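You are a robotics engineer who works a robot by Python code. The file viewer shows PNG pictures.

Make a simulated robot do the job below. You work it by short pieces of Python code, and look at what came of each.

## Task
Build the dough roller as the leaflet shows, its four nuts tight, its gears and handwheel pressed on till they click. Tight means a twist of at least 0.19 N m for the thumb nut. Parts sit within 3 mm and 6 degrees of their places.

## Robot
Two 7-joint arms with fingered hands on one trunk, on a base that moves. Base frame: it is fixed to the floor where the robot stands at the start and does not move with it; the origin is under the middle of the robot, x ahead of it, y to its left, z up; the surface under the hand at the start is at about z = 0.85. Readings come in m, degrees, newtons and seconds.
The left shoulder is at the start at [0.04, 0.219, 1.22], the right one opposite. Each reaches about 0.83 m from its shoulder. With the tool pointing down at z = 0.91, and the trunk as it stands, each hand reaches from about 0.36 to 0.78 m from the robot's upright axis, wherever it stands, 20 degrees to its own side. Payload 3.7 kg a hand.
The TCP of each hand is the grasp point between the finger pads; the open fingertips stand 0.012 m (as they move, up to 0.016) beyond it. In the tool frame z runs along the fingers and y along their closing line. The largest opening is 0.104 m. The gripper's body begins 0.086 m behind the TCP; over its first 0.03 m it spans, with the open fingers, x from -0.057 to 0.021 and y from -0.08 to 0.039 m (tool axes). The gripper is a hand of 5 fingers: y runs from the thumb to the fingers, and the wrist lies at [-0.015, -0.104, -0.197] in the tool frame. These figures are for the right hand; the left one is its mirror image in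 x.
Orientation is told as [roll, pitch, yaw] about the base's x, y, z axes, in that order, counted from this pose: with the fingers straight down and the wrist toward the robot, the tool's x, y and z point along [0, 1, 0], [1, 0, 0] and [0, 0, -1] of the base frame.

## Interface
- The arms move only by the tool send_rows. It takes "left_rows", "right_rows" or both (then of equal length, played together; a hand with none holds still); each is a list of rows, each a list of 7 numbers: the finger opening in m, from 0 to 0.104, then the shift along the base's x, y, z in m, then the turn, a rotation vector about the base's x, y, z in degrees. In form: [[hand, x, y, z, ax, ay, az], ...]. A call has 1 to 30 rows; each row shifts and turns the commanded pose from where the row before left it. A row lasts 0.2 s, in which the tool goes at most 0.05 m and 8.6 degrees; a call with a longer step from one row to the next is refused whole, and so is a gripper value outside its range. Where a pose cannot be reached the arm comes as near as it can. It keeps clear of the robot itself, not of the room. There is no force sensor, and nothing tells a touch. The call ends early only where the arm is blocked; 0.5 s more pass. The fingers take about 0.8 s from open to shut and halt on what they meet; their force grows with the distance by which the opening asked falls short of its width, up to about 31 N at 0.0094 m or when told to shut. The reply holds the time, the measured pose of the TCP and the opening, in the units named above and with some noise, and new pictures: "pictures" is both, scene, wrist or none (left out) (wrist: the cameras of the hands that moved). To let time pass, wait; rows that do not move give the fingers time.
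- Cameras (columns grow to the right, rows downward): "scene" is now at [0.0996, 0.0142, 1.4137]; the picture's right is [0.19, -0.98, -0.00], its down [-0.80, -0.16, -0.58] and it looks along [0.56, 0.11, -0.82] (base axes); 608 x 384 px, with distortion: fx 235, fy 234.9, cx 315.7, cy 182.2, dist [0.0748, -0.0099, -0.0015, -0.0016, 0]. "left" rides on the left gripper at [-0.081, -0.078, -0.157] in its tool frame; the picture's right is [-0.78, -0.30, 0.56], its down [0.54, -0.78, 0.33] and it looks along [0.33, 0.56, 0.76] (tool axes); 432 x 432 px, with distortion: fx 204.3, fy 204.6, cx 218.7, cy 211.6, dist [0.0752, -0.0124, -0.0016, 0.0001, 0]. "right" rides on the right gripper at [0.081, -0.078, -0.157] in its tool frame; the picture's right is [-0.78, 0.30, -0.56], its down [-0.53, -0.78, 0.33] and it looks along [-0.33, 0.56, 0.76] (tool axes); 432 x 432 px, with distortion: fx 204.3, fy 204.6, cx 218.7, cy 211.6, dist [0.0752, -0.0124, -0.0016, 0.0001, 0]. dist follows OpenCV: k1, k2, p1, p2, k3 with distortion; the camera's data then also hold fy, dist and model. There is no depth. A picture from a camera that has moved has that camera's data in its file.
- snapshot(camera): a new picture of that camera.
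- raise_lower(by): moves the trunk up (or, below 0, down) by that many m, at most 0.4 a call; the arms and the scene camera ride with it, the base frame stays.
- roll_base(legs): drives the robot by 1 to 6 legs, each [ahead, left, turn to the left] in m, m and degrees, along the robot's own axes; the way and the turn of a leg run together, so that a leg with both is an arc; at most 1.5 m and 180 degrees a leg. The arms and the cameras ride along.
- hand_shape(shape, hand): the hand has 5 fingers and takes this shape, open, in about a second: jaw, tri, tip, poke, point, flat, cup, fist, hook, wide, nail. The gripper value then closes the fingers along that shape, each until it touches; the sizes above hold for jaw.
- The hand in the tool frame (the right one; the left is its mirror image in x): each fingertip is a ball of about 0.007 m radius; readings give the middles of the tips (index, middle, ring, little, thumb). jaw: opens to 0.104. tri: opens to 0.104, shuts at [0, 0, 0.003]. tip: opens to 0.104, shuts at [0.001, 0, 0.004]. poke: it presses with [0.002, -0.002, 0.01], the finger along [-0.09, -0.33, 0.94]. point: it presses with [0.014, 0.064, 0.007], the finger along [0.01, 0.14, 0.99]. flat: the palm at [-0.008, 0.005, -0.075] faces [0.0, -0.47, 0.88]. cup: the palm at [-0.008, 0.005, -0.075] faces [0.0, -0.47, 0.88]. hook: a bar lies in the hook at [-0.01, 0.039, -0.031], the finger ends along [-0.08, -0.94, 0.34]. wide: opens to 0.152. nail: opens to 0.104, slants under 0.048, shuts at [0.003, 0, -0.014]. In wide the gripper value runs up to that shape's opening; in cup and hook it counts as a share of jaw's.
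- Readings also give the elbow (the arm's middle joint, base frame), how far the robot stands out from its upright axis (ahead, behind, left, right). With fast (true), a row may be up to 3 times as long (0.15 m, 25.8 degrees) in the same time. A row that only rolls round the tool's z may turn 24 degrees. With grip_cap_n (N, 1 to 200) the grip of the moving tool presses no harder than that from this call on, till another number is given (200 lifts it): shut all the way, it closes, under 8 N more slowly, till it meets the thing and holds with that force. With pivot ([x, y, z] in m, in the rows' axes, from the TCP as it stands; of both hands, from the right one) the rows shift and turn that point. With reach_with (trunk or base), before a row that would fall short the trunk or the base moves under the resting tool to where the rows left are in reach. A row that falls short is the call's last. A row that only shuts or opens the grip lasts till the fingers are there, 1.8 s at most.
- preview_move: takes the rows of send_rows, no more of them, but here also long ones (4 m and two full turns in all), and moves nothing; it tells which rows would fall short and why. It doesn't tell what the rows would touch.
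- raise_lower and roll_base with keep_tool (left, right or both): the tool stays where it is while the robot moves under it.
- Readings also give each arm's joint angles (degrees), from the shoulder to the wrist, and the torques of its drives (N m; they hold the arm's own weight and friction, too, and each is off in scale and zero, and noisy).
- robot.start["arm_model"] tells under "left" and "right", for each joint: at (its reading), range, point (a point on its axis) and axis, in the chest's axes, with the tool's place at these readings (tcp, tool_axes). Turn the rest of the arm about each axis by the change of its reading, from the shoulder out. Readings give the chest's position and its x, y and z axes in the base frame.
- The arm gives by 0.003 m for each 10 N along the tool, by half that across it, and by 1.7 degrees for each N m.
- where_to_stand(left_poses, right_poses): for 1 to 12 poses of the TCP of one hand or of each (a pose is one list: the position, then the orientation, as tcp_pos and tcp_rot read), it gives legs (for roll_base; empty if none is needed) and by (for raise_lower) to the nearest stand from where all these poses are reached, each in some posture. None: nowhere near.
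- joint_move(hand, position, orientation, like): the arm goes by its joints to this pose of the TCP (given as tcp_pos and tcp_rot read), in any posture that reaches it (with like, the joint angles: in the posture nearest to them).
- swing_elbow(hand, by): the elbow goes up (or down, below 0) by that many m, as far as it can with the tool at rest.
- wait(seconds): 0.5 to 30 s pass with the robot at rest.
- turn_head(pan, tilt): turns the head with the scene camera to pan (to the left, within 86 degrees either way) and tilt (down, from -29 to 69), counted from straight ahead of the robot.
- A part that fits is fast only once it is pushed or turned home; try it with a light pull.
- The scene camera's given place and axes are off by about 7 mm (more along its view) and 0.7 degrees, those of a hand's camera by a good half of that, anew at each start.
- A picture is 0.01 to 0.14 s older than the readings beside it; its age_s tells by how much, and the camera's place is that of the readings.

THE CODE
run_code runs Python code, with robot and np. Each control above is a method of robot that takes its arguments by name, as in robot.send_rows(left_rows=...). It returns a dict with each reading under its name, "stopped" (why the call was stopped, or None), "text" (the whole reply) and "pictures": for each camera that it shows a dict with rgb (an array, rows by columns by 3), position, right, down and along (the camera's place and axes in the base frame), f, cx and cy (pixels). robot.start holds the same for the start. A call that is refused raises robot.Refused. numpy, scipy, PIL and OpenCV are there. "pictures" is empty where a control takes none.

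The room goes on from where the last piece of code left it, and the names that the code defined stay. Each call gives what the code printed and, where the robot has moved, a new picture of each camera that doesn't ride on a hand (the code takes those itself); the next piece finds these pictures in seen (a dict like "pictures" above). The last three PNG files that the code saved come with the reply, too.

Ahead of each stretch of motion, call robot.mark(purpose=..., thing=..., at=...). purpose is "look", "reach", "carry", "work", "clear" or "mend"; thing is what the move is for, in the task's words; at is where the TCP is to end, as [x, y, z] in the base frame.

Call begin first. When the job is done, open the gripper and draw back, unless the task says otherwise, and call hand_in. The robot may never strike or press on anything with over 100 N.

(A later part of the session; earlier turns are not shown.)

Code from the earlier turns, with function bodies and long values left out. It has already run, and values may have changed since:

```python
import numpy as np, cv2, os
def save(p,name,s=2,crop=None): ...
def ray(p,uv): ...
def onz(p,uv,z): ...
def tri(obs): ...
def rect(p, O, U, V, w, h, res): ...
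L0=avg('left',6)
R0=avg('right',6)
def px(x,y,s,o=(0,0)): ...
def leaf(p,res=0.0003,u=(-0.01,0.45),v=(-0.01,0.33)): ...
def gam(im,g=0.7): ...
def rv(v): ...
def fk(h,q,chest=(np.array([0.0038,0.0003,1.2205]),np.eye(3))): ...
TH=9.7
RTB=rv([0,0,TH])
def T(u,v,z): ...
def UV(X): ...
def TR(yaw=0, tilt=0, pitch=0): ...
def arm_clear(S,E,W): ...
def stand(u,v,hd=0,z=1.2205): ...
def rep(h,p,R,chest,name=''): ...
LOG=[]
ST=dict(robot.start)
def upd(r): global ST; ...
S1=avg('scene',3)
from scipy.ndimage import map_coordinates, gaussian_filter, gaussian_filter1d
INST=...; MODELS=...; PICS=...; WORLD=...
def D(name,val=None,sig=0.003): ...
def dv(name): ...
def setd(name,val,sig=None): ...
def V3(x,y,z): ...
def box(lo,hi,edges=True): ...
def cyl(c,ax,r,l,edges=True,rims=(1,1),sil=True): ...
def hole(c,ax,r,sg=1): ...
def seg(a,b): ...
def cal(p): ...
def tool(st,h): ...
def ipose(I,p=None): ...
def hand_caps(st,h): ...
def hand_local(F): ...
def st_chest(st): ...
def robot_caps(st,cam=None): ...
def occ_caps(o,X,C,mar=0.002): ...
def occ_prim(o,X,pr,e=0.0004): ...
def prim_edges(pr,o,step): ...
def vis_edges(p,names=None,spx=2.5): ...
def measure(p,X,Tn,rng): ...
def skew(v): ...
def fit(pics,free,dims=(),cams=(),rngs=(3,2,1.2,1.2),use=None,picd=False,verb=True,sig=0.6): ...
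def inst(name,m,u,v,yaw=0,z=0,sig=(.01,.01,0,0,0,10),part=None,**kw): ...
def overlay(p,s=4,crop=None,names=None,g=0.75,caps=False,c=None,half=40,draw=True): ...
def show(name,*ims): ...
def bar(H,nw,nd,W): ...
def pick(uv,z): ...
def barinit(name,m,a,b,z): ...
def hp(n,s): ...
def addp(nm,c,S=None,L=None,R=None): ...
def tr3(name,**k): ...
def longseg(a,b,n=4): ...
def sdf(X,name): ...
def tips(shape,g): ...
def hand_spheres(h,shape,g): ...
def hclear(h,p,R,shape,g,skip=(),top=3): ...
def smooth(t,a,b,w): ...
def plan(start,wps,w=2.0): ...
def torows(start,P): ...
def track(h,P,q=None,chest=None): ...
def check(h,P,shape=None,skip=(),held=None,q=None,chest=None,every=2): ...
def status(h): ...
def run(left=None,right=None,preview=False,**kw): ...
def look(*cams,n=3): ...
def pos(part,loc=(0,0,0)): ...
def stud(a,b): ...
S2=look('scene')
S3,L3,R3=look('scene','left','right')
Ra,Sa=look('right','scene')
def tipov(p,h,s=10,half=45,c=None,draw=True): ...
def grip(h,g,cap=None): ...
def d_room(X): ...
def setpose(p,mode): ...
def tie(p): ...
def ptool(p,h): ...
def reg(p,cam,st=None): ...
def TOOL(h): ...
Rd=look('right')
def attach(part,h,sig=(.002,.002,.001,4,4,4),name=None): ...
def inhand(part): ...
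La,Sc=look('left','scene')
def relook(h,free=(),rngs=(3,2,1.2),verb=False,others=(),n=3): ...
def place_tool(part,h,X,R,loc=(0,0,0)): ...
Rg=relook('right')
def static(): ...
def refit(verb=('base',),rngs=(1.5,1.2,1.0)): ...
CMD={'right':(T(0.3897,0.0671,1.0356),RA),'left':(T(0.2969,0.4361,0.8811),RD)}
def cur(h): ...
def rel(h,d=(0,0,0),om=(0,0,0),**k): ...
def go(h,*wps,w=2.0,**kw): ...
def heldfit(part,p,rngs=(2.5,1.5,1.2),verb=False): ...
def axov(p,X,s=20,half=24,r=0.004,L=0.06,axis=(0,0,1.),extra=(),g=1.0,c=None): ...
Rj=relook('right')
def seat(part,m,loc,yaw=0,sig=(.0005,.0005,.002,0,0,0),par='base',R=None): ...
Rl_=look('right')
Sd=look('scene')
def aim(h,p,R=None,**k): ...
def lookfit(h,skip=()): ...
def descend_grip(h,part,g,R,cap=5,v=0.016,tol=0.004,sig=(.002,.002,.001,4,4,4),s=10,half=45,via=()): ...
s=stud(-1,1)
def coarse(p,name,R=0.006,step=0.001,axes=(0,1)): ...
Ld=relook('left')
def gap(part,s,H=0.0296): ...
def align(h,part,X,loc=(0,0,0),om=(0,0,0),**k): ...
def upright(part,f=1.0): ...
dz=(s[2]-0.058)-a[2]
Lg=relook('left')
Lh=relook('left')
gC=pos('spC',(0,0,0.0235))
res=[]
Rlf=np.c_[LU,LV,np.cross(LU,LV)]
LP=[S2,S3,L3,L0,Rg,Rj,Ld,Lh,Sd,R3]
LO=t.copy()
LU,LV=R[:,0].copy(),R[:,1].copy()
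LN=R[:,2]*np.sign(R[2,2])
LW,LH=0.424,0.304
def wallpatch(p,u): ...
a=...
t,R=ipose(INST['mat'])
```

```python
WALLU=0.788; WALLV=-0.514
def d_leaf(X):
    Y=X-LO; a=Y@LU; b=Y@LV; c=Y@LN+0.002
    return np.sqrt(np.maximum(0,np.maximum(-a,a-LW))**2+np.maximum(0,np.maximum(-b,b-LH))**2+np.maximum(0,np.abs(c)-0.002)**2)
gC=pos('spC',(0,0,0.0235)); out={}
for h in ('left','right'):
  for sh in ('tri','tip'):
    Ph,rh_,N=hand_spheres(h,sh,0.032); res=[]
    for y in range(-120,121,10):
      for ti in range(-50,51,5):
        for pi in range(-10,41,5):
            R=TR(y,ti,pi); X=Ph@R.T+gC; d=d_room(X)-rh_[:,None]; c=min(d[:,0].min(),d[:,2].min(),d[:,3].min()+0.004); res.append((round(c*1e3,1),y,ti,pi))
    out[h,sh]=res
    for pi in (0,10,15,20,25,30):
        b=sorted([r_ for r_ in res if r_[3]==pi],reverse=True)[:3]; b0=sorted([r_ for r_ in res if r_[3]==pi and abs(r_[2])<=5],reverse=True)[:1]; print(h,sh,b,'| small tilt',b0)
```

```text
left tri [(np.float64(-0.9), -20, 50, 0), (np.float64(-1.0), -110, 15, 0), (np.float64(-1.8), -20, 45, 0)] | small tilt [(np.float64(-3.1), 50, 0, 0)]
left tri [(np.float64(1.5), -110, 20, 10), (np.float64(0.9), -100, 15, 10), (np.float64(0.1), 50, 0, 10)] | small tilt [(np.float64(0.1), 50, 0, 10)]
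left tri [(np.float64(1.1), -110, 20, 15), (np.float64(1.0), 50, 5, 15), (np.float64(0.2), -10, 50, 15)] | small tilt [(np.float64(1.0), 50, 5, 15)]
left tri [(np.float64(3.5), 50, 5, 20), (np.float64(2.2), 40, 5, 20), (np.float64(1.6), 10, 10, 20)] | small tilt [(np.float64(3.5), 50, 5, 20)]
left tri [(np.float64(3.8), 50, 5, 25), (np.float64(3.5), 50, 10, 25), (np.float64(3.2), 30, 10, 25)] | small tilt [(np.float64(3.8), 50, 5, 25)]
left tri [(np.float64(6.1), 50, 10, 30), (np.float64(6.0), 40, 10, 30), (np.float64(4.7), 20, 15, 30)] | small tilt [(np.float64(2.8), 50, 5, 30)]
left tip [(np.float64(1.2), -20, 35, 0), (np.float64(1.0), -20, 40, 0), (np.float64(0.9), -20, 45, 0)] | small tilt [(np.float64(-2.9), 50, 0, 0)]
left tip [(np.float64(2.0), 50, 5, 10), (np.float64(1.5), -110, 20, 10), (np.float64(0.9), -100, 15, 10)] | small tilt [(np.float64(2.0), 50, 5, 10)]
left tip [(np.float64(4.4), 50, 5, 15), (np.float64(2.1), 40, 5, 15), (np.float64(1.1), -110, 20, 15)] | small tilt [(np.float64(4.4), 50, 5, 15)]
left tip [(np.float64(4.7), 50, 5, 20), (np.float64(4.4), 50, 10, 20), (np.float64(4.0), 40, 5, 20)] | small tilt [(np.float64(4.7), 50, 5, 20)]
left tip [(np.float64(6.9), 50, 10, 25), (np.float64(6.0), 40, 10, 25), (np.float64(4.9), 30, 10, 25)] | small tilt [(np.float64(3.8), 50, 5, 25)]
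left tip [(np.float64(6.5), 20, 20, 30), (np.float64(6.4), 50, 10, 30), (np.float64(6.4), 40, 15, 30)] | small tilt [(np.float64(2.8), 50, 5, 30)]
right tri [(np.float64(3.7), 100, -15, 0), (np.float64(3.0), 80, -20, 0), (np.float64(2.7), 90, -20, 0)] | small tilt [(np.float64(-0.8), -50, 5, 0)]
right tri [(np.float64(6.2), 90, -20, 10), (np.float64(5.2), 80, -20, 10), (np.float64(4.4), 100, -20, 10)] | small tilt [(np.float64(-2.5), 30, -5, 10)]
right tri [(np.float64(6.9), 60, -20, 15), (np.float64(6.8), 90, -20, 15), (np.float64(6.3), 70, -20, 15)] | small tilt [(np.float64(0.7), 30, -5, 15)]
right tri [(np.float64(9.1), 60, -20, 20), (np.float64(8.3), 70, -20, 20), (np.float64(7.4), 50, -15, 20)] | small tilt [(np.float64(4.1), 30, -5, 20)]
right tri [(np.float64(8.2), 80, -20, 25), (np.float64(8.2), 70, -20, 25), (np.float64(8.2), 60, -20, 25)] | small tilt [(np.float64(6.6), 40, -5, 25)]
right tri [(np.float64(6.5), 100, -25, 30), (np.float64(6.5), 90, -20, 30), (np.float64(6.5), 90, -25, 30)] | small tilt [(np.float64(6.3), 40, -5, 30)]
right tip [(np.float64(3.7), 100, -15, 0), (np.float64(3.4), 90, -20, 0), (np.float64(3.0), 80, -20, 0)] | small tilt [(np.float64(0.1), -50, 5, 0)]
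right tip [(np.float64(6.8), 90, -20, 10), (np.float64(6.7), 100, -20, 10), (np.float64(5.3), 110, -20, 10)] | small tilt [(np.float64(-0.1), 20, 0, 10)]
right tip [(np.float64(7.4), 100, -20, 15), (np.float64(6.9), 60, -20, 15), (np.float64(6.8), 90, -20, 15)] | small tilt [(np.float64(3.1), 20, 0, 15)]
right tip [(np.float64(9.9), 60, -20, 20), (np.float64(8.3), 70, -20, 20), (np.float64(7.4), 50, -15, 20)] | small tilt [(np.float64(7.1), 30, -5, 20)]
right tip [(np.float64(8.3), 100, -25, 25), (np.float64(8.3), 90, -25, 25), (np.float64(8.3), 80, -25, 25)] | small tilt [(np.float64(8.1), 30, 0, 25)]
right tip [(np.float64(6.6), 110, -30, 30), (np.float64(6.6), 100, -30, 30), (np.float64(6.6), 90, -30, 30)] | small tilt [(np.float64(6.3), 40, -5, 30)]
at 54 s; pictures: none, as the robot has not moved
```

```python
src=open('fitlib.py').read()
i0=src.index('def hand_local'); i1=src.index('def st_chest')
src=src[:i0]+'''def hand_local(F):
    C=[]
    for i,mc in enumerate([(0.010,0.026,-0.072),(-0.010,0.028,-0.072),(-0.029,0.024,-0.074),(-0.046,0.017,-0.078)]):
        mc=np.array(mc); L=0.087 if i<3 else 0.078; d=F[i]-mc; n=np.linalg.norm(d); e=d/n; o=np.array([0,e[2],-e[1]])
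        if n<0.055: k=mc+np.array([0.002,-0.47,0.88])*(0.040 if i<3 else 0.034)
        else: k=mc+d*0.55+o*0.85*np.sqrt(max(0,(L/2)**2-(n/2)**2))
        C+=[(mc,k,0.0095),(k,F[i],0.008)]
    tb=np.array([0.0,-0.026,-0.078]); d=F[4]-tb; n=np.linalg.norm(d); e=d/n; o=np.array([0,-e[2],e[1]]); k=tb+d*0.5+o*0.55*np.sqrt(max(0,0.045**2-(n/2)**2))
    C+=[(tb,tb+(k-tb)*0.6,0.017),(tb,k,0.0115),(k,F[4],0.009)]
    for x in (0.007,-0.018,-0.043): C.append(((x,0.018-0.006*(x<-0.04),-0.081),(x*0.5-0.008,-0.042,-0.120),0.015))
    C.append(((0.000,-0.035,-0.10),(-0.015,-0.052,-0.128),0.023))
    C.append(((-0.015,-0.055,-0.132),(-0.015,-0.104,-0.197),0.034))
    C.append(((0.084,-0.084,-0.167),(0.085,-0.085,-0.168),0.03)); C.append(((0.08,-0.09,-0.18),(0.0,-0.075,-0.16),0.012))
    return C
'''+src[i1:]
open('fitlib.py','w').write(src); exec(src)
def capov(p,h,s,crop):
    q=cal(p); x0,y0,x1,y1=crop; im=overlay(p,s,crop,draw=False); m=np.zeros(im.shape[:2],np.uint8); jj,ii=np.mgrid[0:im.shape[0]:2,0:im.shape[1]:2]
    d=ray(q,np.c_[(ii.ravel()+.5)/s-.5+x0,(jj.ravel()+.5)/s-.5+y0]); C=hand_caps(p['st'],h); C=C[:-2] if p['cam']==h else C
    m=occ_caps(q['position'],q['position']+d*2,C,0).reshape(jj.shape).astype(np.uint8); m=cv2.resize(m,(im.shape[1],im.shape[0]),interpolation=cv2.INTER_NEAREST)
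    im[cv2.morphologyEx(m,cv2.MORPH_GRADIENT,np.ones((2,2)))>0]=(255,0,255); return im
S1['cam']='scene'; S1['st']=LOG[0]; S1['d']=np.zeros(6); S1['inst']=[]
show('a.png',capov(S1,'right',6,(485,35,608,185)),capov(Sc,'left',8,(110,100,240,190)))
show('b.png',capov(Rd,'right',3,(180,150,432,432)),capov(Sd,'right',9,(528,110,608,230)),capov(Sa,'right',7,(430,95,540,175)))
```

```text
at 54 s; pictures: a.png
```

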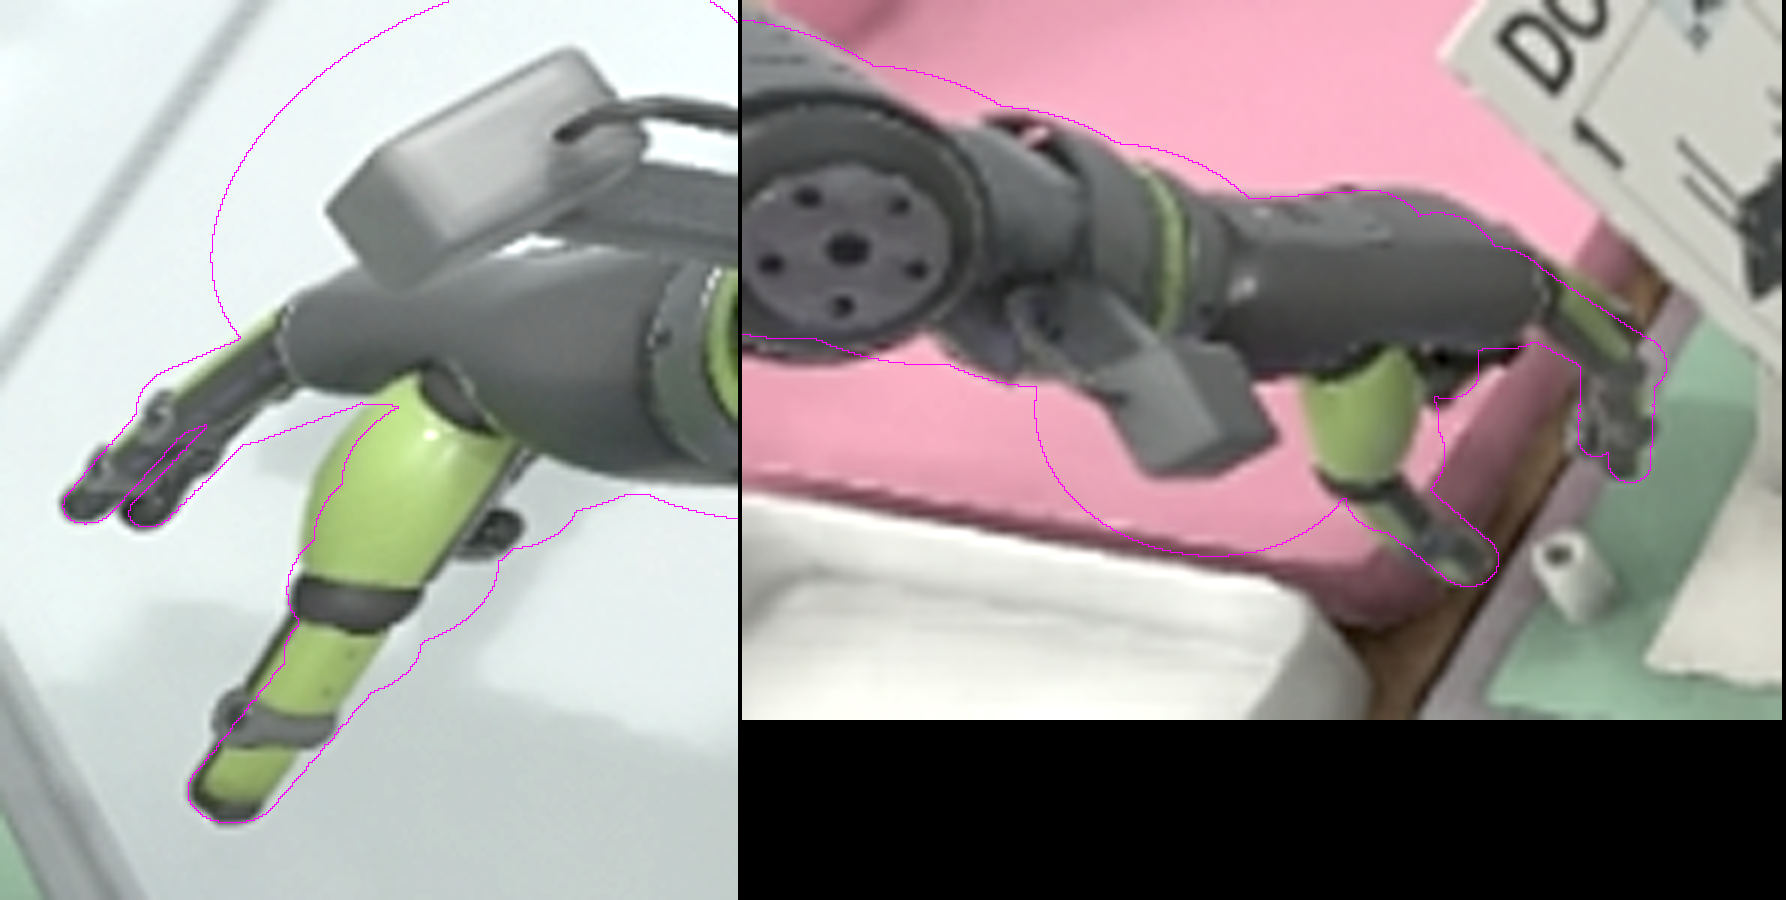

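```python
src=open('fitlib.py').read().replace("C.append(((0.084,-0.084,-0.167),(0.085,-0.085,-0.168),0.03))","C.append(((0.081,-0.078,-0.159),(0.089,-0.092,-0.178),0.02))").replace("o*0.55*np.sqrt(max(0,0.045**2","o*0.35*np.sqrt(max(0,0.045**2").replace("tb=np.array([0.0,-0.026,-0.078])","tb=np.array([0.002,-0.023,-0.078])")
open('fitlib.py','w').write(src); exec(src)
studs=np.array([stud(a,b) for a in (1,-1) for b in (1,-1)])
def d_studs(X): 
    d=X[...,None,:]-studs; return np.hypot(np.hypot(d[...,0],d[...,1])-0.004,np.maximum(d[...,2],0)).min(-1)
for h in ('left','right'):
  for sh in ('tri','tip'):
    res=[]
    for g_,dy in ((0.030,0),(0.036,-0.003)):
      Ph,rh_,N=hand_spheres(h,sh,g_)
      for y in range(-120,121,10):
        for ti in range(-40,41,5):
          for pi in range(0,31,5):
            R=TR(y,ti,pi); X=Ph@R.T+gC+R[:,1]*dy+[0,0,0.002]; d=d_room(X)-rh_[:,None]; c=min(d[:,0].min(),d[:,2].min())
            if c<-0.003: continue
            c=min(c,d[:,3].min()+0.004,(d_studs(X)-rh_).min()-0.004); res.append((round(float(c)*1e3,1),y,ti,pi,dy))
    for pi in (0,10,15,20,25):
        print(h,sh,sorted([r_ for r_ in res if r_[3]==pi],reverse=True)[:5])
```

```text
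left tri [(1.1, -120, 25, 0, -0.003), (-0.3, -120, 25, 0, 0), (-1.0, -50, 20, 0, 0), (-1.4, -50, 15, 0, 0), (-1.7, -40, 30, 0, 0)]
left tri [(-0.3, -110, 20, 10, 0), (-1.3, -110, 20, 10, -0.003), (-1.7, 80, -15, 10, -0.003), (-2.6, 90, -25, 10, -0.003), (-3.0, 80, -15, 10, 0)]
left tri [(-0.4, 80, -15, 15, -0.003), (-0.8, -100, 20, 15, 0), (-1.1, 90, -25, 15, -0.003), (-1.3, -100, 20, 15, -0.003), (-1.5, 60, 0, 15, -0.003)]
left tri [(1.0, 80, -15, 20, -0.003), (0.7, 60, 0, 20, -0.003), (0.4, 90, -25, 20, -0.003), (0.2, 100, -30, 20, -0.003), (0.2, 70, -5, 20, -0.003)]
left tri [(4.4, 60, 5, 25, -0.003), (3.8, 70, -5, 25, -0.003), (3.1, 60, 5, 25, 0), (2.9, 70, -5, 25, 0), (2.6, 60, 0, 25, -0.003)]
left tip [(1.7, -30, 30, 0, 0), (1.1, -120, 25, 0, -0.003), (0.7, -30, 25, 0, 0), (0.5, -40, 20, 0, 0), (0.2, 110, -35, 0, -0.003)]
left tip [(2.4, 110, -35, 10, 0), (2.4, 110, -40, 10, -0.003), (1.5, 100, -30, 10, -0.003), (1.4, 110, -35, 10, -0.003), (1.2, 110, -40, 10, 0)]
left tip [(4.3, 110, -40, 15, -0.003), (2.8, 100, -30, 15, -0.003), (2.4, 110, -40, 15, 0), (0.8, 100, -30, 15, 0), (0.2, 100, -35, 15, -0.003)]
left tip [(5.0, 110, -40, 20, -0.003), (3.3, 110, -40, 20, 0), (2.3, 50, 10, 20, -0.003), (2.2, 100, -30, 20, 0), (2.1, 100, -30, 20, -0.003)]
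left tip [(4.7, 50, 10, 25, -0.003), (4.4, 60, 5, 25, -0.003), (4.2, 110, -40, 25, 0), (3.8, 70, -5, 25, -0.003), (3.8, 50, 10, 25, 0)]
right tri [(6.0, 60, -20, 0, -0.003), (4.5, 60, -20, 0, 0), (3.3, 70, -20, 0, -0.003), (2.7, 70, -20, 0, 0), (2.6, 50, -20, 0, -0.003)]
right tri [(7.3, 70, -20, 10, -0.003), (6.5, 60, -15, 10, -0.003), (6.5, 50, -20, 10, -0.003), (6.3, 70, -20, 10, 0), (6.3, 60, -20, 10, -0.003)]
right tri [(9.1, 70, -20, 15, -0.003), (9.0, 60, -15, 15, -0.003), (8.3, 60, -20, 15, -0.003), (8.1, 70, -20, 15, 0), (7.6, 60, -20, 15, 0)]
right tri [(10.3, 60, -15, 20, -0.003), (10.2, 70, -20, 20, -0.003), (10.0, 60, -15, 20, 0), (9.9, 60, -20, 20, -0.003), (9.8, 70, -20, 20, 0)]
right tri [(10.7, 70, -20, 25, 0), (10.6, 60, -15, 25, 0), (8.1, 70, -20, 25, -0.003), (8.1, 60, -15, 25, -0.003), (8.0, 60, -10, 25, -0.003)]
right tip [(6.4, 50, -20, 0, -0.003), (6.0, 60, -20, 0, -0.003), (4.5, 60, -20, 0, 0), (4.5, 50, -20, 0, 0), (3.3, 70, -20, 0, -0.003)]
right tip [(10.4, 50, -15, 10, -0.003), (9.6, 40, -15, 10, -0.003), (8.5, 50, -15, 10, 0), (8.4, 40, -15, 10, 0), (8.1, 40, -10, 10, -0.003)]
right tip [(12.7, 50, -15, 15, 0), (12.7, 50, -15, 15, -0.003), (11.1, 40, -15, 15, -0.003), (10.6, 40, -10, 15, -0.003), (10.4, 40, -15, 15, 0)]
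right tip [(12.4, 50, -15, 20, 0), (12.1, 40, -10, 20, 0), (11.4, 50, -10, 20, 0), (10.7, 40, -5, 20, 0), (10.4, 70, -20, 20, -0.003)]
right tip [(10.7, 70, -20, 25, 0), (10.6, 60, -15, 25, 0), (9.8, 50, -5, 25, 0), (9.2, 40, 0, 25, 0), (8.1, 70, -20, 25, -0.003)]
at 54 s; pictures: none, as the robot has not moved
```

```python
def robot_now():
    x,y,h=ST['robot x, y, heading']; return np.array([x,y,0.]),h
def leg_to(u,v,hd):
    X,h=robot_now(); dh=TH+hd-h; d=rv([0,0,-(h+dh/2)])@(T(u,v,0)-X); k=1 if abs(dh)<1e-3 else np.radians(dh/2)/np.sin(np.radians(dh/2)); return [float(d[0]*k),float(d[1]*k),float(dh)]
def ride(u,v,hd,f=1.0):
    """the rigid motion of the robot along the leg, at share f"""
    X,h=robot_now(); a,b,dh=leg_to(u,v,hd); dh*=f; k=1 if abs(dh)<1e-3 else np.sin(np.radians(dh/2))/np.radians(dh/2)
    X2=X+rv([0,0,h+dh/2])@np.array([a,b,0])*f*k; R=rv([0,0,dh]); return lambda p:R@(p-X)+X2,R
def rollcheck(u,v,hd,Q,P,held={}):
    for f in np.linspace(0,1,6):
        F,R=ride(u,v,hd,f); c=st_chest(ST); ch=(F(c[0]),R@c[1]); o=[]
        for h in ('left','right'):
            p,Rt,Ps,_=fk(h,Q[h],ch); o+=[h[0],(UV(p)*1e3).round(0),(arm_clear(Ps[1],Ps[3][None],Ps[5])[0]*1e3).round(0),hclear(h,F(P[h][0]),R@P[h][1],ST[h+'_shape'],max(P[h][2],0.02),top=1)]
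        print(*o)
    return ch
def roll(u,v,hd,**kw):
    X0,h0=robot_now(); r=upd(robot.roll_base(legs=[leg_to(u,v,hd)],**kw)); X1,h1=robot_now()
    for h in ('left','right'):
        CMD[h]=tool(ST,h); status(h)
    print('robot',(UV(X1)*1e3).round(0),round(h1-TH,1),[l for l in r['text'].split('\n') if l.split(':')[0] not in robot.start and 'joints allow' not in l]); return r
SF=(0.01,0.10,22); F,Rr=ride(*SF); print(leg_to(*SF))
X0=robot_now()[0]; Finv=lambda p:Rr.T@(p-F(X0))+X0
tpB=place_tool('spB','right',stud(1,-1)+[0,0,0.035],TR(40)); c0=cur('right')
PR=plan(c0,[dict(p=c0[0]+[0,0,0.06],v=0.025),dict(p=Finv(tpB),R=Rr.T@TR(40),a=8.2)])
c1=cur('left'); PL=plan(c1,[dict(p=c1[0]+[0,0,0.085],v=0.03),dict(p=T(0.37,0.12,1.19),R=TR(-25))])
check('right',PR,held=0.019,every=4); check('left',PL,every=4)
Q={'right':track('right',PR)[-1][0],'left':track('left',PL)[-1][0]}
ch=rollcheck(*SF,Q,{'right':PR[-1],'left':PL[-1]})
RC=TR(55,-15,12); c2=(tpB,TR(40),0.032)
P2=plan(c2,[dict(p=tpB-[0,0,0.11]),dict(p=tpB),dict(p=gC+T(-0.03,-0.03,0.15),R=RC),dict(p=gC+T(-0.005,-0.005,0.05)),dict(p=gC)])
check('right',P2,q=Q['right'],chest=ch,skip=('spC','table'))
```

```text
[0.16249670522767728, 0.005131011388533, 22.299999999999997]
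0 [ 349. -441.  888.] g0 E [  37. -370. 1038.] q [  35.   44.  -23.   81.   11. -102.   86.] arm [556.  82. 418. 154.] [(12.3, 'red2', 'mid2'), (18.6, 'table', 'mid2')] 
4 [ 349. -409.  957.] g0 E [  36. -385. 1056.] q [  37.   47.  -22.   93.   17. -107.   77.] arm [564.  67. 440. 194.] [(50.6, 'red1', 'ix2'), (52.3, 'red2', 'mid2')] 
8 [ 351. -327.  995.] g0 E [  27. -397. 1065.] q [  37.   50.  -23.  108.   29. -101.   59.] arm [549.  55. 482. 217.] [(84.6, 'red1', 'mid2'), (98.5, 'red2', 'mid2')] 
12 [ 353. -246. 1033.] g0 E [  44. -393. 1076.] q [ 42.  49. -24. 113.  44. -95.  37.] arm [548.  59. 495. 219.] [(135.9, 'blue1', 'mid2'), (138.7, 'red1', 'mid2')] 
16 [ 355. -185. 1061.] g0 E [  73. -376. 1085.] q [ 49.  45. -26. 111.  56. -93.  19.] arm [547.  76. 483. 209.] [(177.9, 'blue1', 'mid2'), (191.3, 'nutC', 'thb2')] 
0 [393. 116. 950.] g40 E [ 178.  417. 1238.] q [  95.   29. -110.   97.   59.  -49.   58.] arm [ 60. 637. 438. 246.] [(5.2, 'base', 'thb0'), (42.2, 'spD', 'mid2')] 
4 [ 387.  117. 1072.] g40 E [ 162.  428. 1301.] q [ 107.   31. -104.   99.   76.  -58.   50.] arm [135. 640. 444. 314.] [(62.0, 'base', 'mid2'), (160.8, 'spD', 'mid2')] 
8 [ 370.  120. 1190.] g40 E [ 140.  432. 1351.] q [118.  32. -97.  96.  90. -67.  43.] arm [207. 647. 461. 315.] [(176.5, 'base', 'mid2'), (233.6, 'leaflet', 'lit1')] 
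l [ 370.  120. 1190.] [207. 647. 461. 315.] [(176.5, 'base', 'mid2')] r [ 355. -185. 1061.] [547.  76. 483. 209.] [(178.0, 'blue1', 'mid2')]
l [ 397.  162. 1190.] [204. 682. 439. 313.] [(179.7, 'base', 'ix2')] r [ 405. -143. 1061.] [517.  96. 429. 179.] [(187.3, 'silver', 'mid2')]
l [ 420.  206. 1190.] [202. 719. 419. 310.] [(161.7, 'leaflet', 'lit1')] r [ 452.  -98. 1061.] [483. 122. 377. 165.] [(167.9, 'base', 'ix1')]
l [ 439.  252. 1190.] [202. 751. 403. 306.] [(127.0, 'leaflet', 'thb2')] r [ 496.  -48. 1061.] [446. 153. 329. 164.] [(114.3, 'base', 'ix2')]
l [ 456.  299. 1190.] [205. 759. 389. 302.] [(88.6, 'leaflet', 'mid2')] r [ 535.    4. 1061.] [406. 188. 285. 164.] [(63.6, 'base', 'ix2')]
l [ 468.  348. 1190.] [211. 768. 379. 298.] [(62.9, 'leaflet', 'mid2')] r [ 570.   59. 1061.] [363. 228. 244. 164.] [(49.5, 'base', 'mid2')]
0 [ 570.   59. 1052.] g32 E [ 378. -227. 1080.] q [ 48.  46. -26. 111.  55. -92.  19.] arm [358. 225. 244. 160.] [(42.2, 'base', 'mid2'), (162.9, 'tray1', 'mid2')] 
2 [570.  59. 984.] g32 E [ 353. -239. 1053.] q [ 38.  46. -27. 111.  50. -83.  18.] arm [323. 213. 244. 133.] [(11.8, 'base', 'mid2'), (123.5, 'tray1', 'lit1')] 
4 [570.  59. 998.] g32 E [ 359. -237. 1059.] q [ 40.  46. -27. 111.  51. -85.  18.] arm [331. 215. 244. 138.] [(11.8, 'base', 'mid2'), (134.0, 'tray1', 'mid2')] 
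6 [ 584.   73. 1055.] g32 E [ 386. -213. 1081.] q [ 50.  43. -28. 108.  53. -91.  17.] arm [348. 239. 234. 161.] [(42.6, 'base', 'thb2'), (154.1, 'wallB', 'lit1')] 
8 [ 637.  126. 1048.] g32 E [ 404. -166. 1082.] q [ 55.  35. -33.  96.  46. -82.   8.] arm [299. 286. 197. 162.] [(51.5, 'base', 'thb2'), (109.0, 'wallB', 'lit1')] 
10 [ 692.  181. 1037.] g32 E [ 416. -116. 1089.] q [ 60.  27. -38.  80.  42. -70.  -2.] arm [246. 336. 156. 169.] [(61.0, 'wallB', 'mid1'), (94.1, 'leaflet', 'ix2')] 
12 [730. 218. 995.] g32 E [ 416.  -77. 1087.] q [ 61.  20. -41.  65.  40. -57. -10.] arm [192. 362. 125. 167.] [(27.2, 'wallB', 'mid1'), (49.0, 'leaflet', 'ix2')] 
14 [746. 234. 920.] g32 E [ 407.  -47. 1075.] q [ 59.  14. -42.  49.  40. -45. -16.] arm [140. 362. 109. 154.] [(10.9, 'wallB', 'mid1'), (26.3, 'leaflet', 'ix1')] 
16 [750. 239. 882.] g32 E [ 402.  -29. 1072.] q [ 59.  11. -42.  40.  42. -38. -21.] arm [116. 362. 104. 147.] [(6.4, 'wallB', 'mid1'), (12.7, 'leaflet', 'palm1')]
at 54 s; pictures: none, as the robot has not moved
```

```python
src2=open('movelib.py').read()
src2=src2.replace("c=arm_clear(Ps[1],Ps[3][None],Ps[5])[0]\n","c=np.r_[arm_clear(Ps[1],Ps[3][None],Ps[5])[0],fore_clear(Ps)]\n")
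src2=src2.replace("WALLU,WALLV=0.790,-0.510","WALLU,WALLV=0.788,-0.514")
src2+='''
def fore_clear(Ps):
    s=np.linspace(0,1,15); X=Ps[3]+s[:,None]*(Ps[5]-Ps[3]); return (sdf(X,WORLD['base'])-(0.060-0.02*s)).min()
def d_leaf(X):
    Y=X-LO; a=Y@LU; b=Y@LV; c=Y@LN+0.002
    return np.sqrt(np.maximum(0,np.maximum(-a,a-LW))**2+np.maximum(0,np.maximum(-b,b-LH))**2+np.maximum(0,np.abs(c)-0.002)**2)
'''
open('movelib.py','w').write(src2); exec(src2)
robot.mark(purpose='carry',thing='spacer',at=list(stud(1,-1)-[0,0,0.058]))
run(left=PL,right=PR)
roll(*SF)
Rn=relook('right',rngs=(4,3,2,1.2)); I=INST[WORLD['spB']]; I['R']=I['R0'].copy(); print(coarse(Rn,WORLD['spB'],0.004)); heldfit('spB',Rn)
Li,Se=look('left','scene'); fit([Li,Se],[],use=static(),picd=True,rngs=(3,2,1.2),verb=False)
s=stud(1,-1); gap('spB',s); show('a.png',overlay(Rn,2),overlay(Li,2)); show('b.png',axov(Rn,s+[0,0,0.02],14,36,extra=['spB'],L=0.1,g=0.7))
```

```text
left uvz [ 370.4  124.  1192. ] rpy [  0.1  -0.1 -25. ] gap 0.0406 E [ 136.  437. 1350.] q [118.2, 32.7, -95.9, 97.2, 89.9, -68.1, 43.2] t 58.3
   off [0.4 4.  2. ] [ 0.1 -0.1  0. ]
right uvz [ 353.4 -184.  1061. ] rpy [-0.1  0.  17.9] gap 0.0098 E [  76. -376. 1084.] q [49.0, 45.3, -24.9, 111.7, 56.2, -94.3, 19.6] t 58.3
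   off [-1.6  1.4 -0.3] [-0.1 -0.   0.2]
left uvz [ 470.8  346.  1191.2] rpy [-0.2  0.  -3.3] gap 0.0406 E [ 139.  551. 1351.] q [118.2, 32.6, -95.9, 97.1, 90.1, -68.2, 43.3] t 60.5
right uvz [ 570.7   55.7 1063.1] rpy [ 0.   0.  39.6] gap 0.0083 E [ 380. -228. 1084.] q [49.1, 45.3, -24.8, 111.8, 56.3, -94.3, 19.7] t 60.5
robot [12. 99.  0.] 21.5 []
(np.float64(0.04586664553233833), array([-0.001, -0.002, -0.   ]))
spB in tool [-2.14 -0.71 23.65] z axis [-0.081 -0.033 -0.996] x axis [ 0.993  0.086 -0.083]
bottom - stud [-0.45 -4.74 35.54] top [ 0.32 -7.12 65.03]
at 61 s; pictures: scene, a.png, b.png
```

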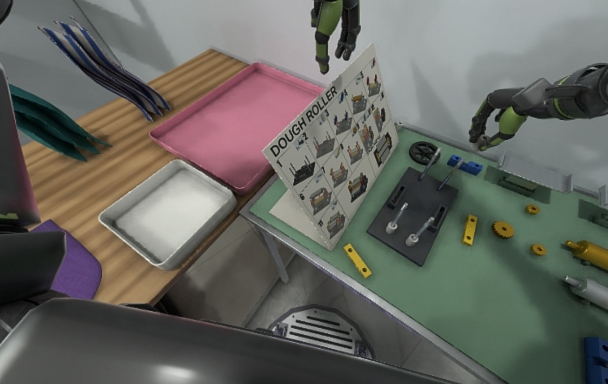

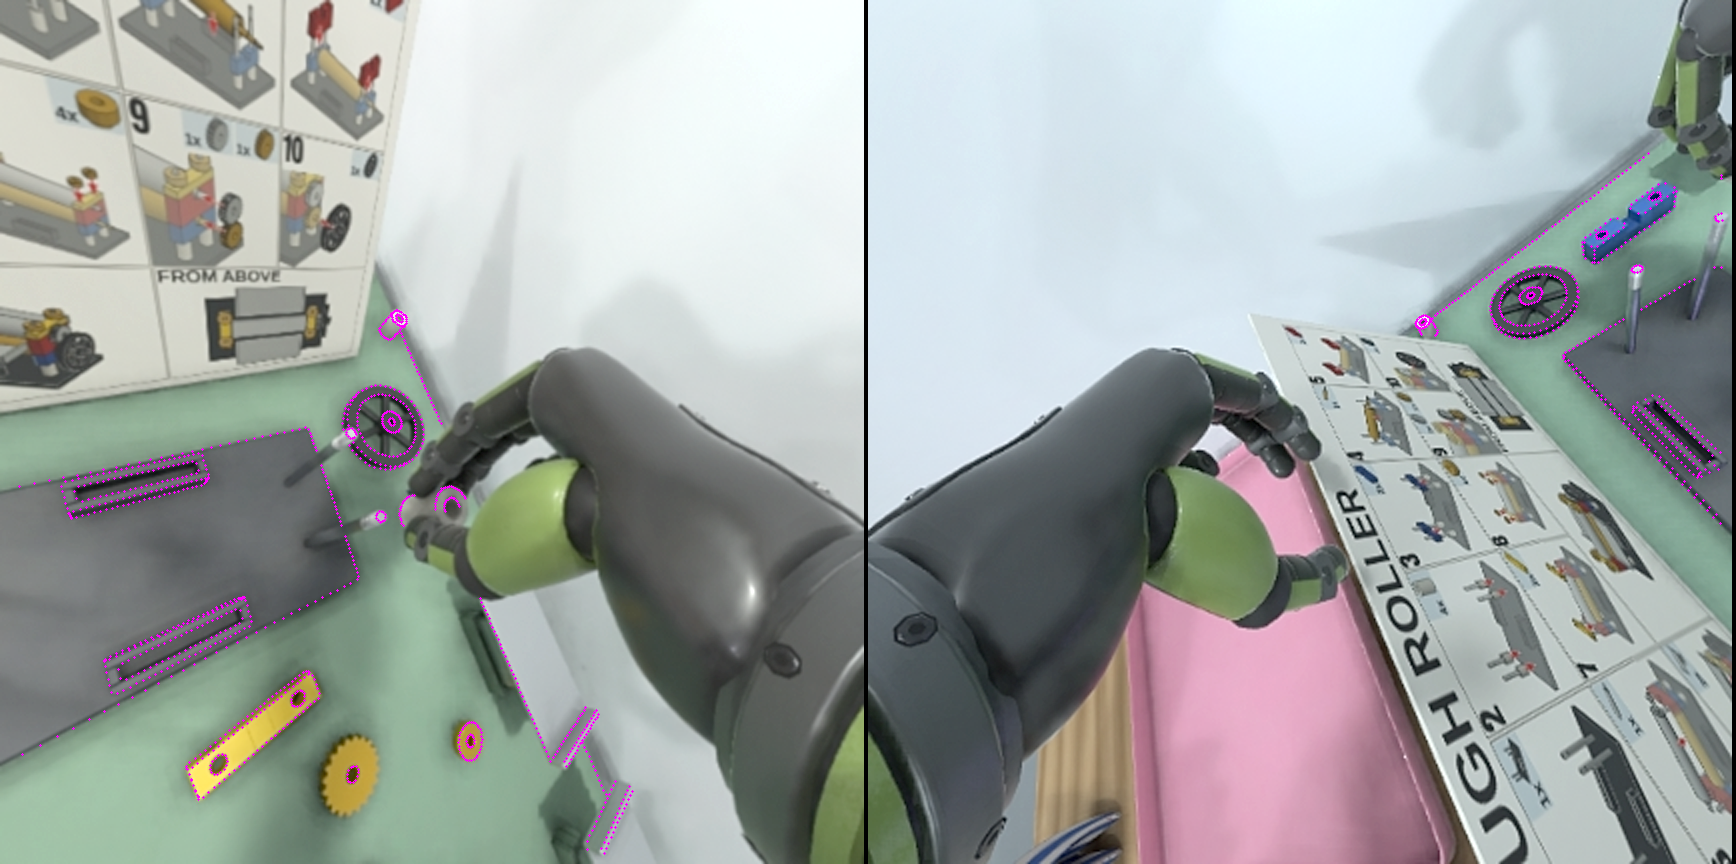

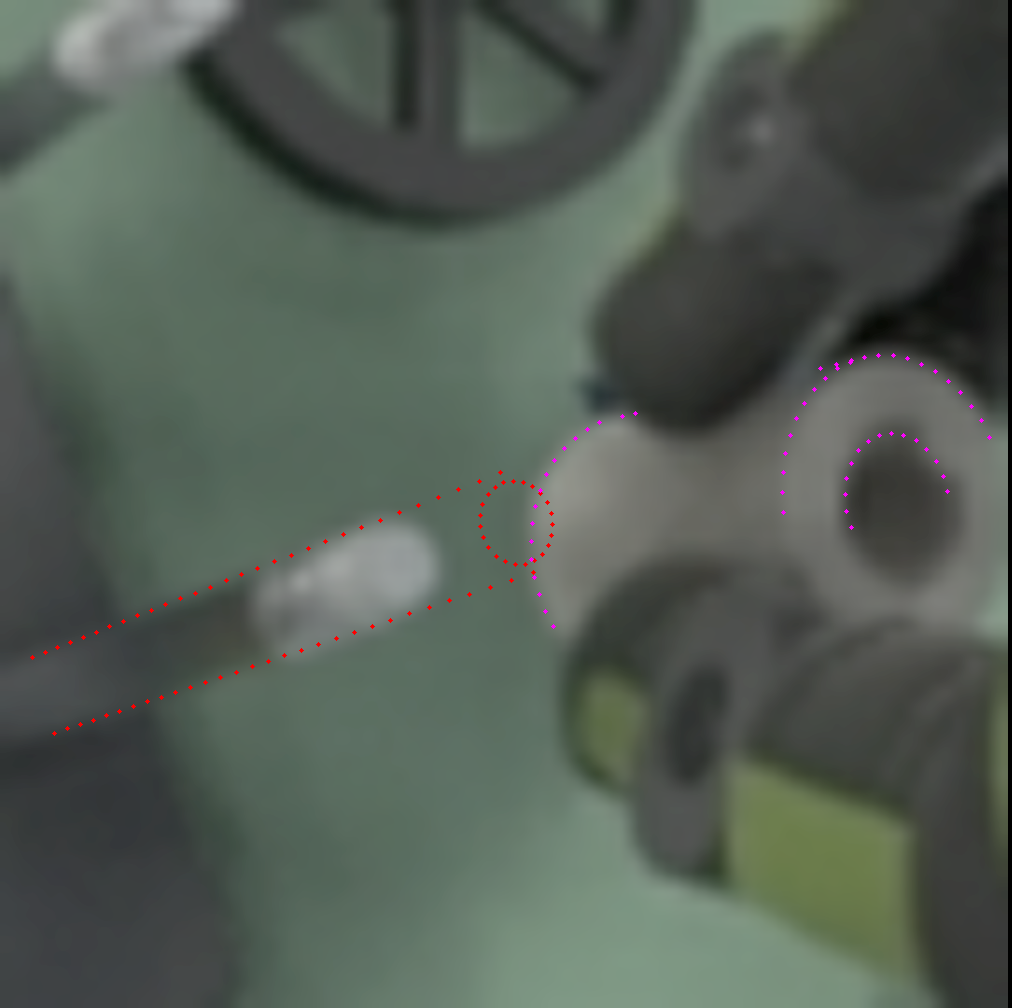

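```python
src=open('fitlib.py').read()
src=src.replace("rr={1:0.0066,3:0.0052,5:0.006,7:0.006,10:0.009}; return","rr={0:0.0085,1:0.0066,2:0.008,3:0.0052,5:0.006,7:0.006,8:0.0135,9:0.0085,10:0.0085}; return")
open('fitlib.py','w').write(src); exec(src)
for p in PICS: p.pop('caps',None)
refit(('base','spC','wheel','blue2')); s=stud(1,-1)
heldfit('spB',Rn); heldfit('spB',[Li,Rn]); gap('spB',s)
go('right',align('right','spB',s+[0,0,0.004],om=upright('spB',0.85),v=0.012))
Ro,Lj=relook('right',others=('left',)); heldfit('spB',[Lj,Ro]); gap('spB',s)
show('b.png',axov(Ro,s,16,30,extra=['spB'],g=0.7),axov(Lj,s,16,30,extra=['spB'],g=0.7))
```

```text
dims zt=858.5(2.4) blueH=27.6(0.1) nw=13.2(0.1) nd=12.0(3.0) barW=17.7(0.0) barL=79.7(0.1) sw=52.0(0.1) rh=4.6(0.0) redH=40.9(0.1) capH=11.5(0.1) capW=18.0(0.0) spR=9.5(0.0) spH=29.5(0.1) spr=4.4(0.1) nutR=12.4(0.0) nutH=14.5(0.1) nutr=4.0(0.1) gearR=20.0(3.0) gearH=11.7(0.2) gearr=4.4(0.1) bL=248.5(0.2) bW=139.2(0.1) bH=12.8(0.1) sl=184.1(0.2) sH=144.4(0.1) rR=19.5(0.1) rL=160.1(0.2) aR=5.6(0.1) aS=21.8(0.1) aL=22.7(1.9) gR=4.1(0.1) gL=17.9(2.3) wR=4.5(0.5) wL=17.9(2.3) gLs=15.9(1.9) tL=143.9(0.2) tW=60.6(2.9) tT=1.6(0.3) lH=11.1(0.2) lT=3.7(0.1) tabL=60.0(3.0) tabT=4.0(3.0) tabH=60.0(3.0) whR=43.9(0.1) whH=11.4(0.1) whr=33.8(0.1) hubR=11.1(0.2) hubH=8.8(0.1) hubr=3.4(0.1) kY=52.1(0.0) kL=71.1(0.2) kW=18.2(0.1) kH=35.1(0.1) kl=62.2(0.4) kw=9.3(0.1) tipR=3.0(0.0) mU=518.6(0.4) mV=969.7(8.9) lfT=4.0(3.0) lfW=428.0(10.0) lfH=300.0(10.0)
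scene [ 2.9 -2.5 -0.6] [-0.53  0.06 -0.01] sd [0.4 1.4 2. ] [0.03 0.03 0.04]
left [ 1.  -2.3 -0. ] [-0.22  0.02 -0.21] sd [1.4 0.9 1.9] [0.03 0.03 0.04]
right [-2.3 -0.6 -1.4] [ 0.25  0.27 -0.05] sd [1.4 0.9 1.9] [0.03 0.03 0.03]
blue2 uvz [696.7  22.4 858.5] rpy [-0.   0.  89.9] sd [0.43 0.43 0.  ] [0.  0.  0.2] n 1190 mad 0.12
spC uvz [750.6 238.7 858.5] rpy [-0. -0.  0.] sd [0.59 0.53 0.  ] [0. 0. 0.] n 483 mad 0.18
base uvz [482.4  90.2 858.5] rpy [-0.   0.  -3.7] sd [0.34 0.34 0.  ] [0. 0. 0.] n 6201 mad 0.16
wheel uvz [691.4 131.8 858.5] rpy [-0. -0.  0.] sd [0.46 0.45 0.  ] [0. 0. 0.] n 2615 mad 0.12
spB in tool [-2.13 -0.73 23.45] z axis [-0.081 -0.034 -0.996] x axis [ 0.993  0.086 -0.084]
spB in tool [-2.17 -0.65 23.57] z axis [-0.082 -0.035 -0.996] x axis [ 0.993  0.086 -0.084]
bottom - stud [-0.78 -4.71 35.48] top [-0.04 -7.14 64.97]
right uvz [ 568.5   62.6 1031.9] rpy [-4.1  1.3 39.3] gap 0.009 E [ 376. -217. 1074.] q [47.3, 44.0, -29.2, 112.5, 50.2, -93.1, 20.0] t 61.9
   off [-2.6  0.5  0.5] [ 0.1 -0.4 -0.2]
spB in tool [-2.44 -0.44 23.28] z axis [-0.07  -0.028 -0.997] x axis [ 0.994  0.087 -0.072]
bottom - stud [-1.02  0.35  5.66] top [-1.13  0.28 35.26]
at 62 s; pictures: scene, b.png
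```

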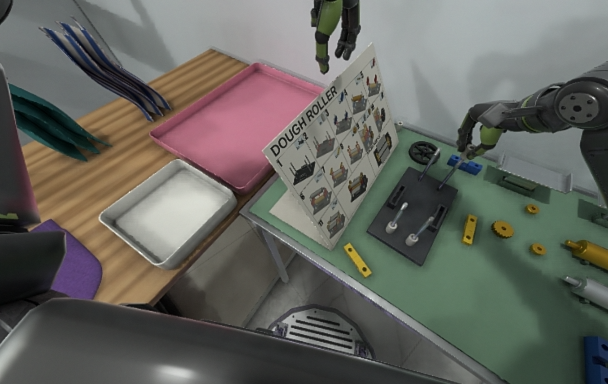

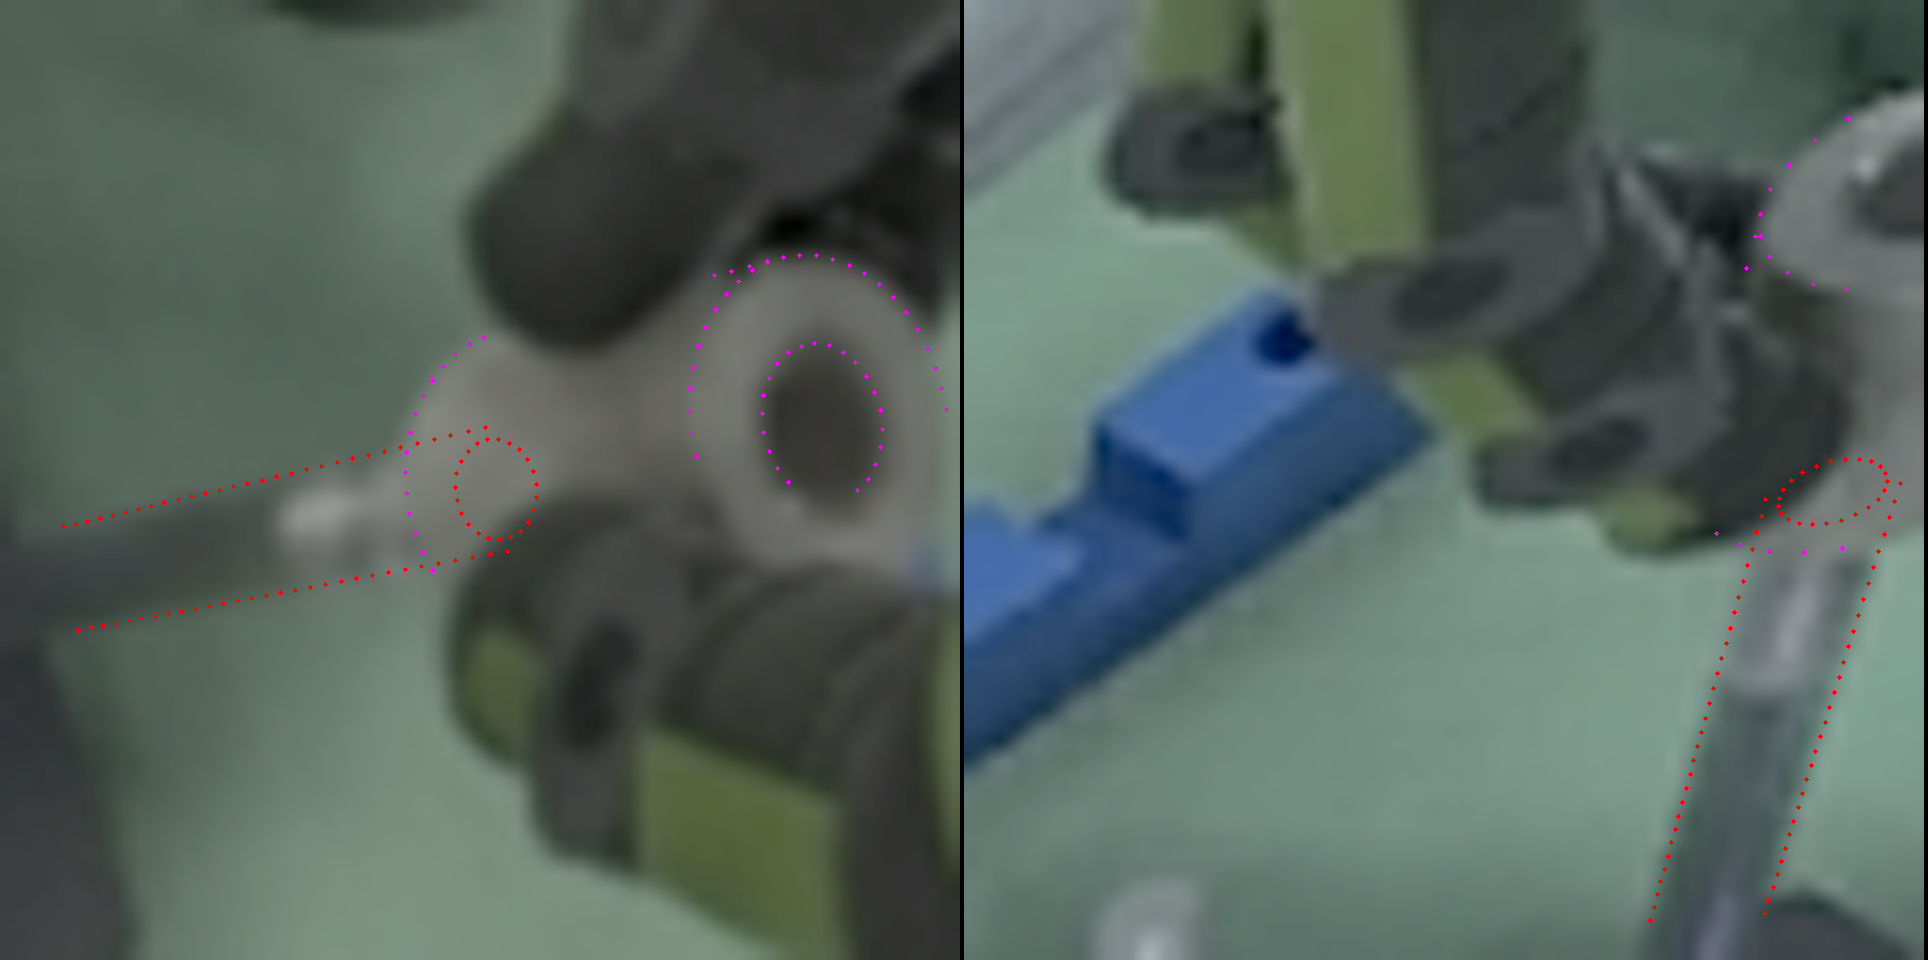

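```python
def thread(h,part,s,depth=0.012,loc=(0,0,0),om=(0,0,0),v=0.004):
    I=INST[WORLD[part]]; t0=I['t'].copy(); z0=(pos(part,loc)-s)[2]
    go(h,align(h,part,s+[0,0,min(z0-0.002,0.002)],loc,om,v=0.003),align(h,part,s+[0,0,-depth],loc,om,v=v),w=1)
    p=relook(h); heldfit(part,p); d=I['t']-t0; e=pos(part,loc)-s; print('slip',(d*1e3).round(1),'now',(UV(e)*1e3).round(1))
    return p,(np.linalg.norm(d)<0.0016 and e[2]<-depth+0.004)
Rp,ok=thread('right','spB',s); im1=axov(Rp,s,16,30,extra=['spB'],g=0.7)
if ok:
    a,B=TOOL('right'); e=pos('spB')-s; go('right',rel('right',np.r_[-UV(e)[:2]*0.6,(s[2]-0.058)-a[2]],v=0.014))
    robot.mark(purpose='clear',thing='spacer',at=list(CMD['right'][0]+[0,0,0.085]))
    grip('right',0.034); seat('spB','spacer',(dv('sl')/2,-dv('sw')/2,dv('bH')))
    Rq=relook('right'); show('b.png',im1,overlay(Rq,5,(110,160,290,330)))
else: show('b.png',im1)
save(gam(leaf(cal(Rn),0.00015,(0.17,0.425),(0.0,0.19))),'l.png',1)
```

```text
right uvz [ 569.6   60.8 1013.6] rpy [-4.1  1.4 39.3] gap 0.009 E [ 370. -227. 1067.] q [44.9, 44.3, -29.5, 112.0, 48.9, -90.6, 19.4] t 63.3
   off [-2.5 -0.9 -0.1] [-0.  -0.3 -0.2]
spB in tool [-2.45 -0.44 23.42] z axis [-0.074 -0.028 -0.997] x axis [ 0.993  0.087 -0.077]
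slip [-0.   0.   0.1] now [  0.8  -0.  -11.9]
right uvz [570.6  60.7 941.8] rpy [-4.1  1.4 39.3] gap 0.0091 E [ 342. -235. 1041.] q [35.5, 44.8, -31.4, 110.4, 43.1, -80.4, 18.7] t 65.1
   off [-1.  -1.  -2.7] [-0.  -0.3 -0.2]
right uvz [570.7  60.6 942.1] rpy [-4.1  1.4 39.3] gap 0.0347 E [ 346. -236. 1042.] q [35.5, 44.8, -31.3, 110.5, 43.1, -80.5, 18.7] t 66.4
   tips [[0.0098, 0.0243, 0.0039], [-0.0074, 0.0236, 0.0051], [-0.0243, -0.0064, -0.0557], [-0.0374, -0.0069, -0.0628], [0.0005, -0.0258, 0.0025]]
at 66 s; pictures: scene, b.png, l.png
```

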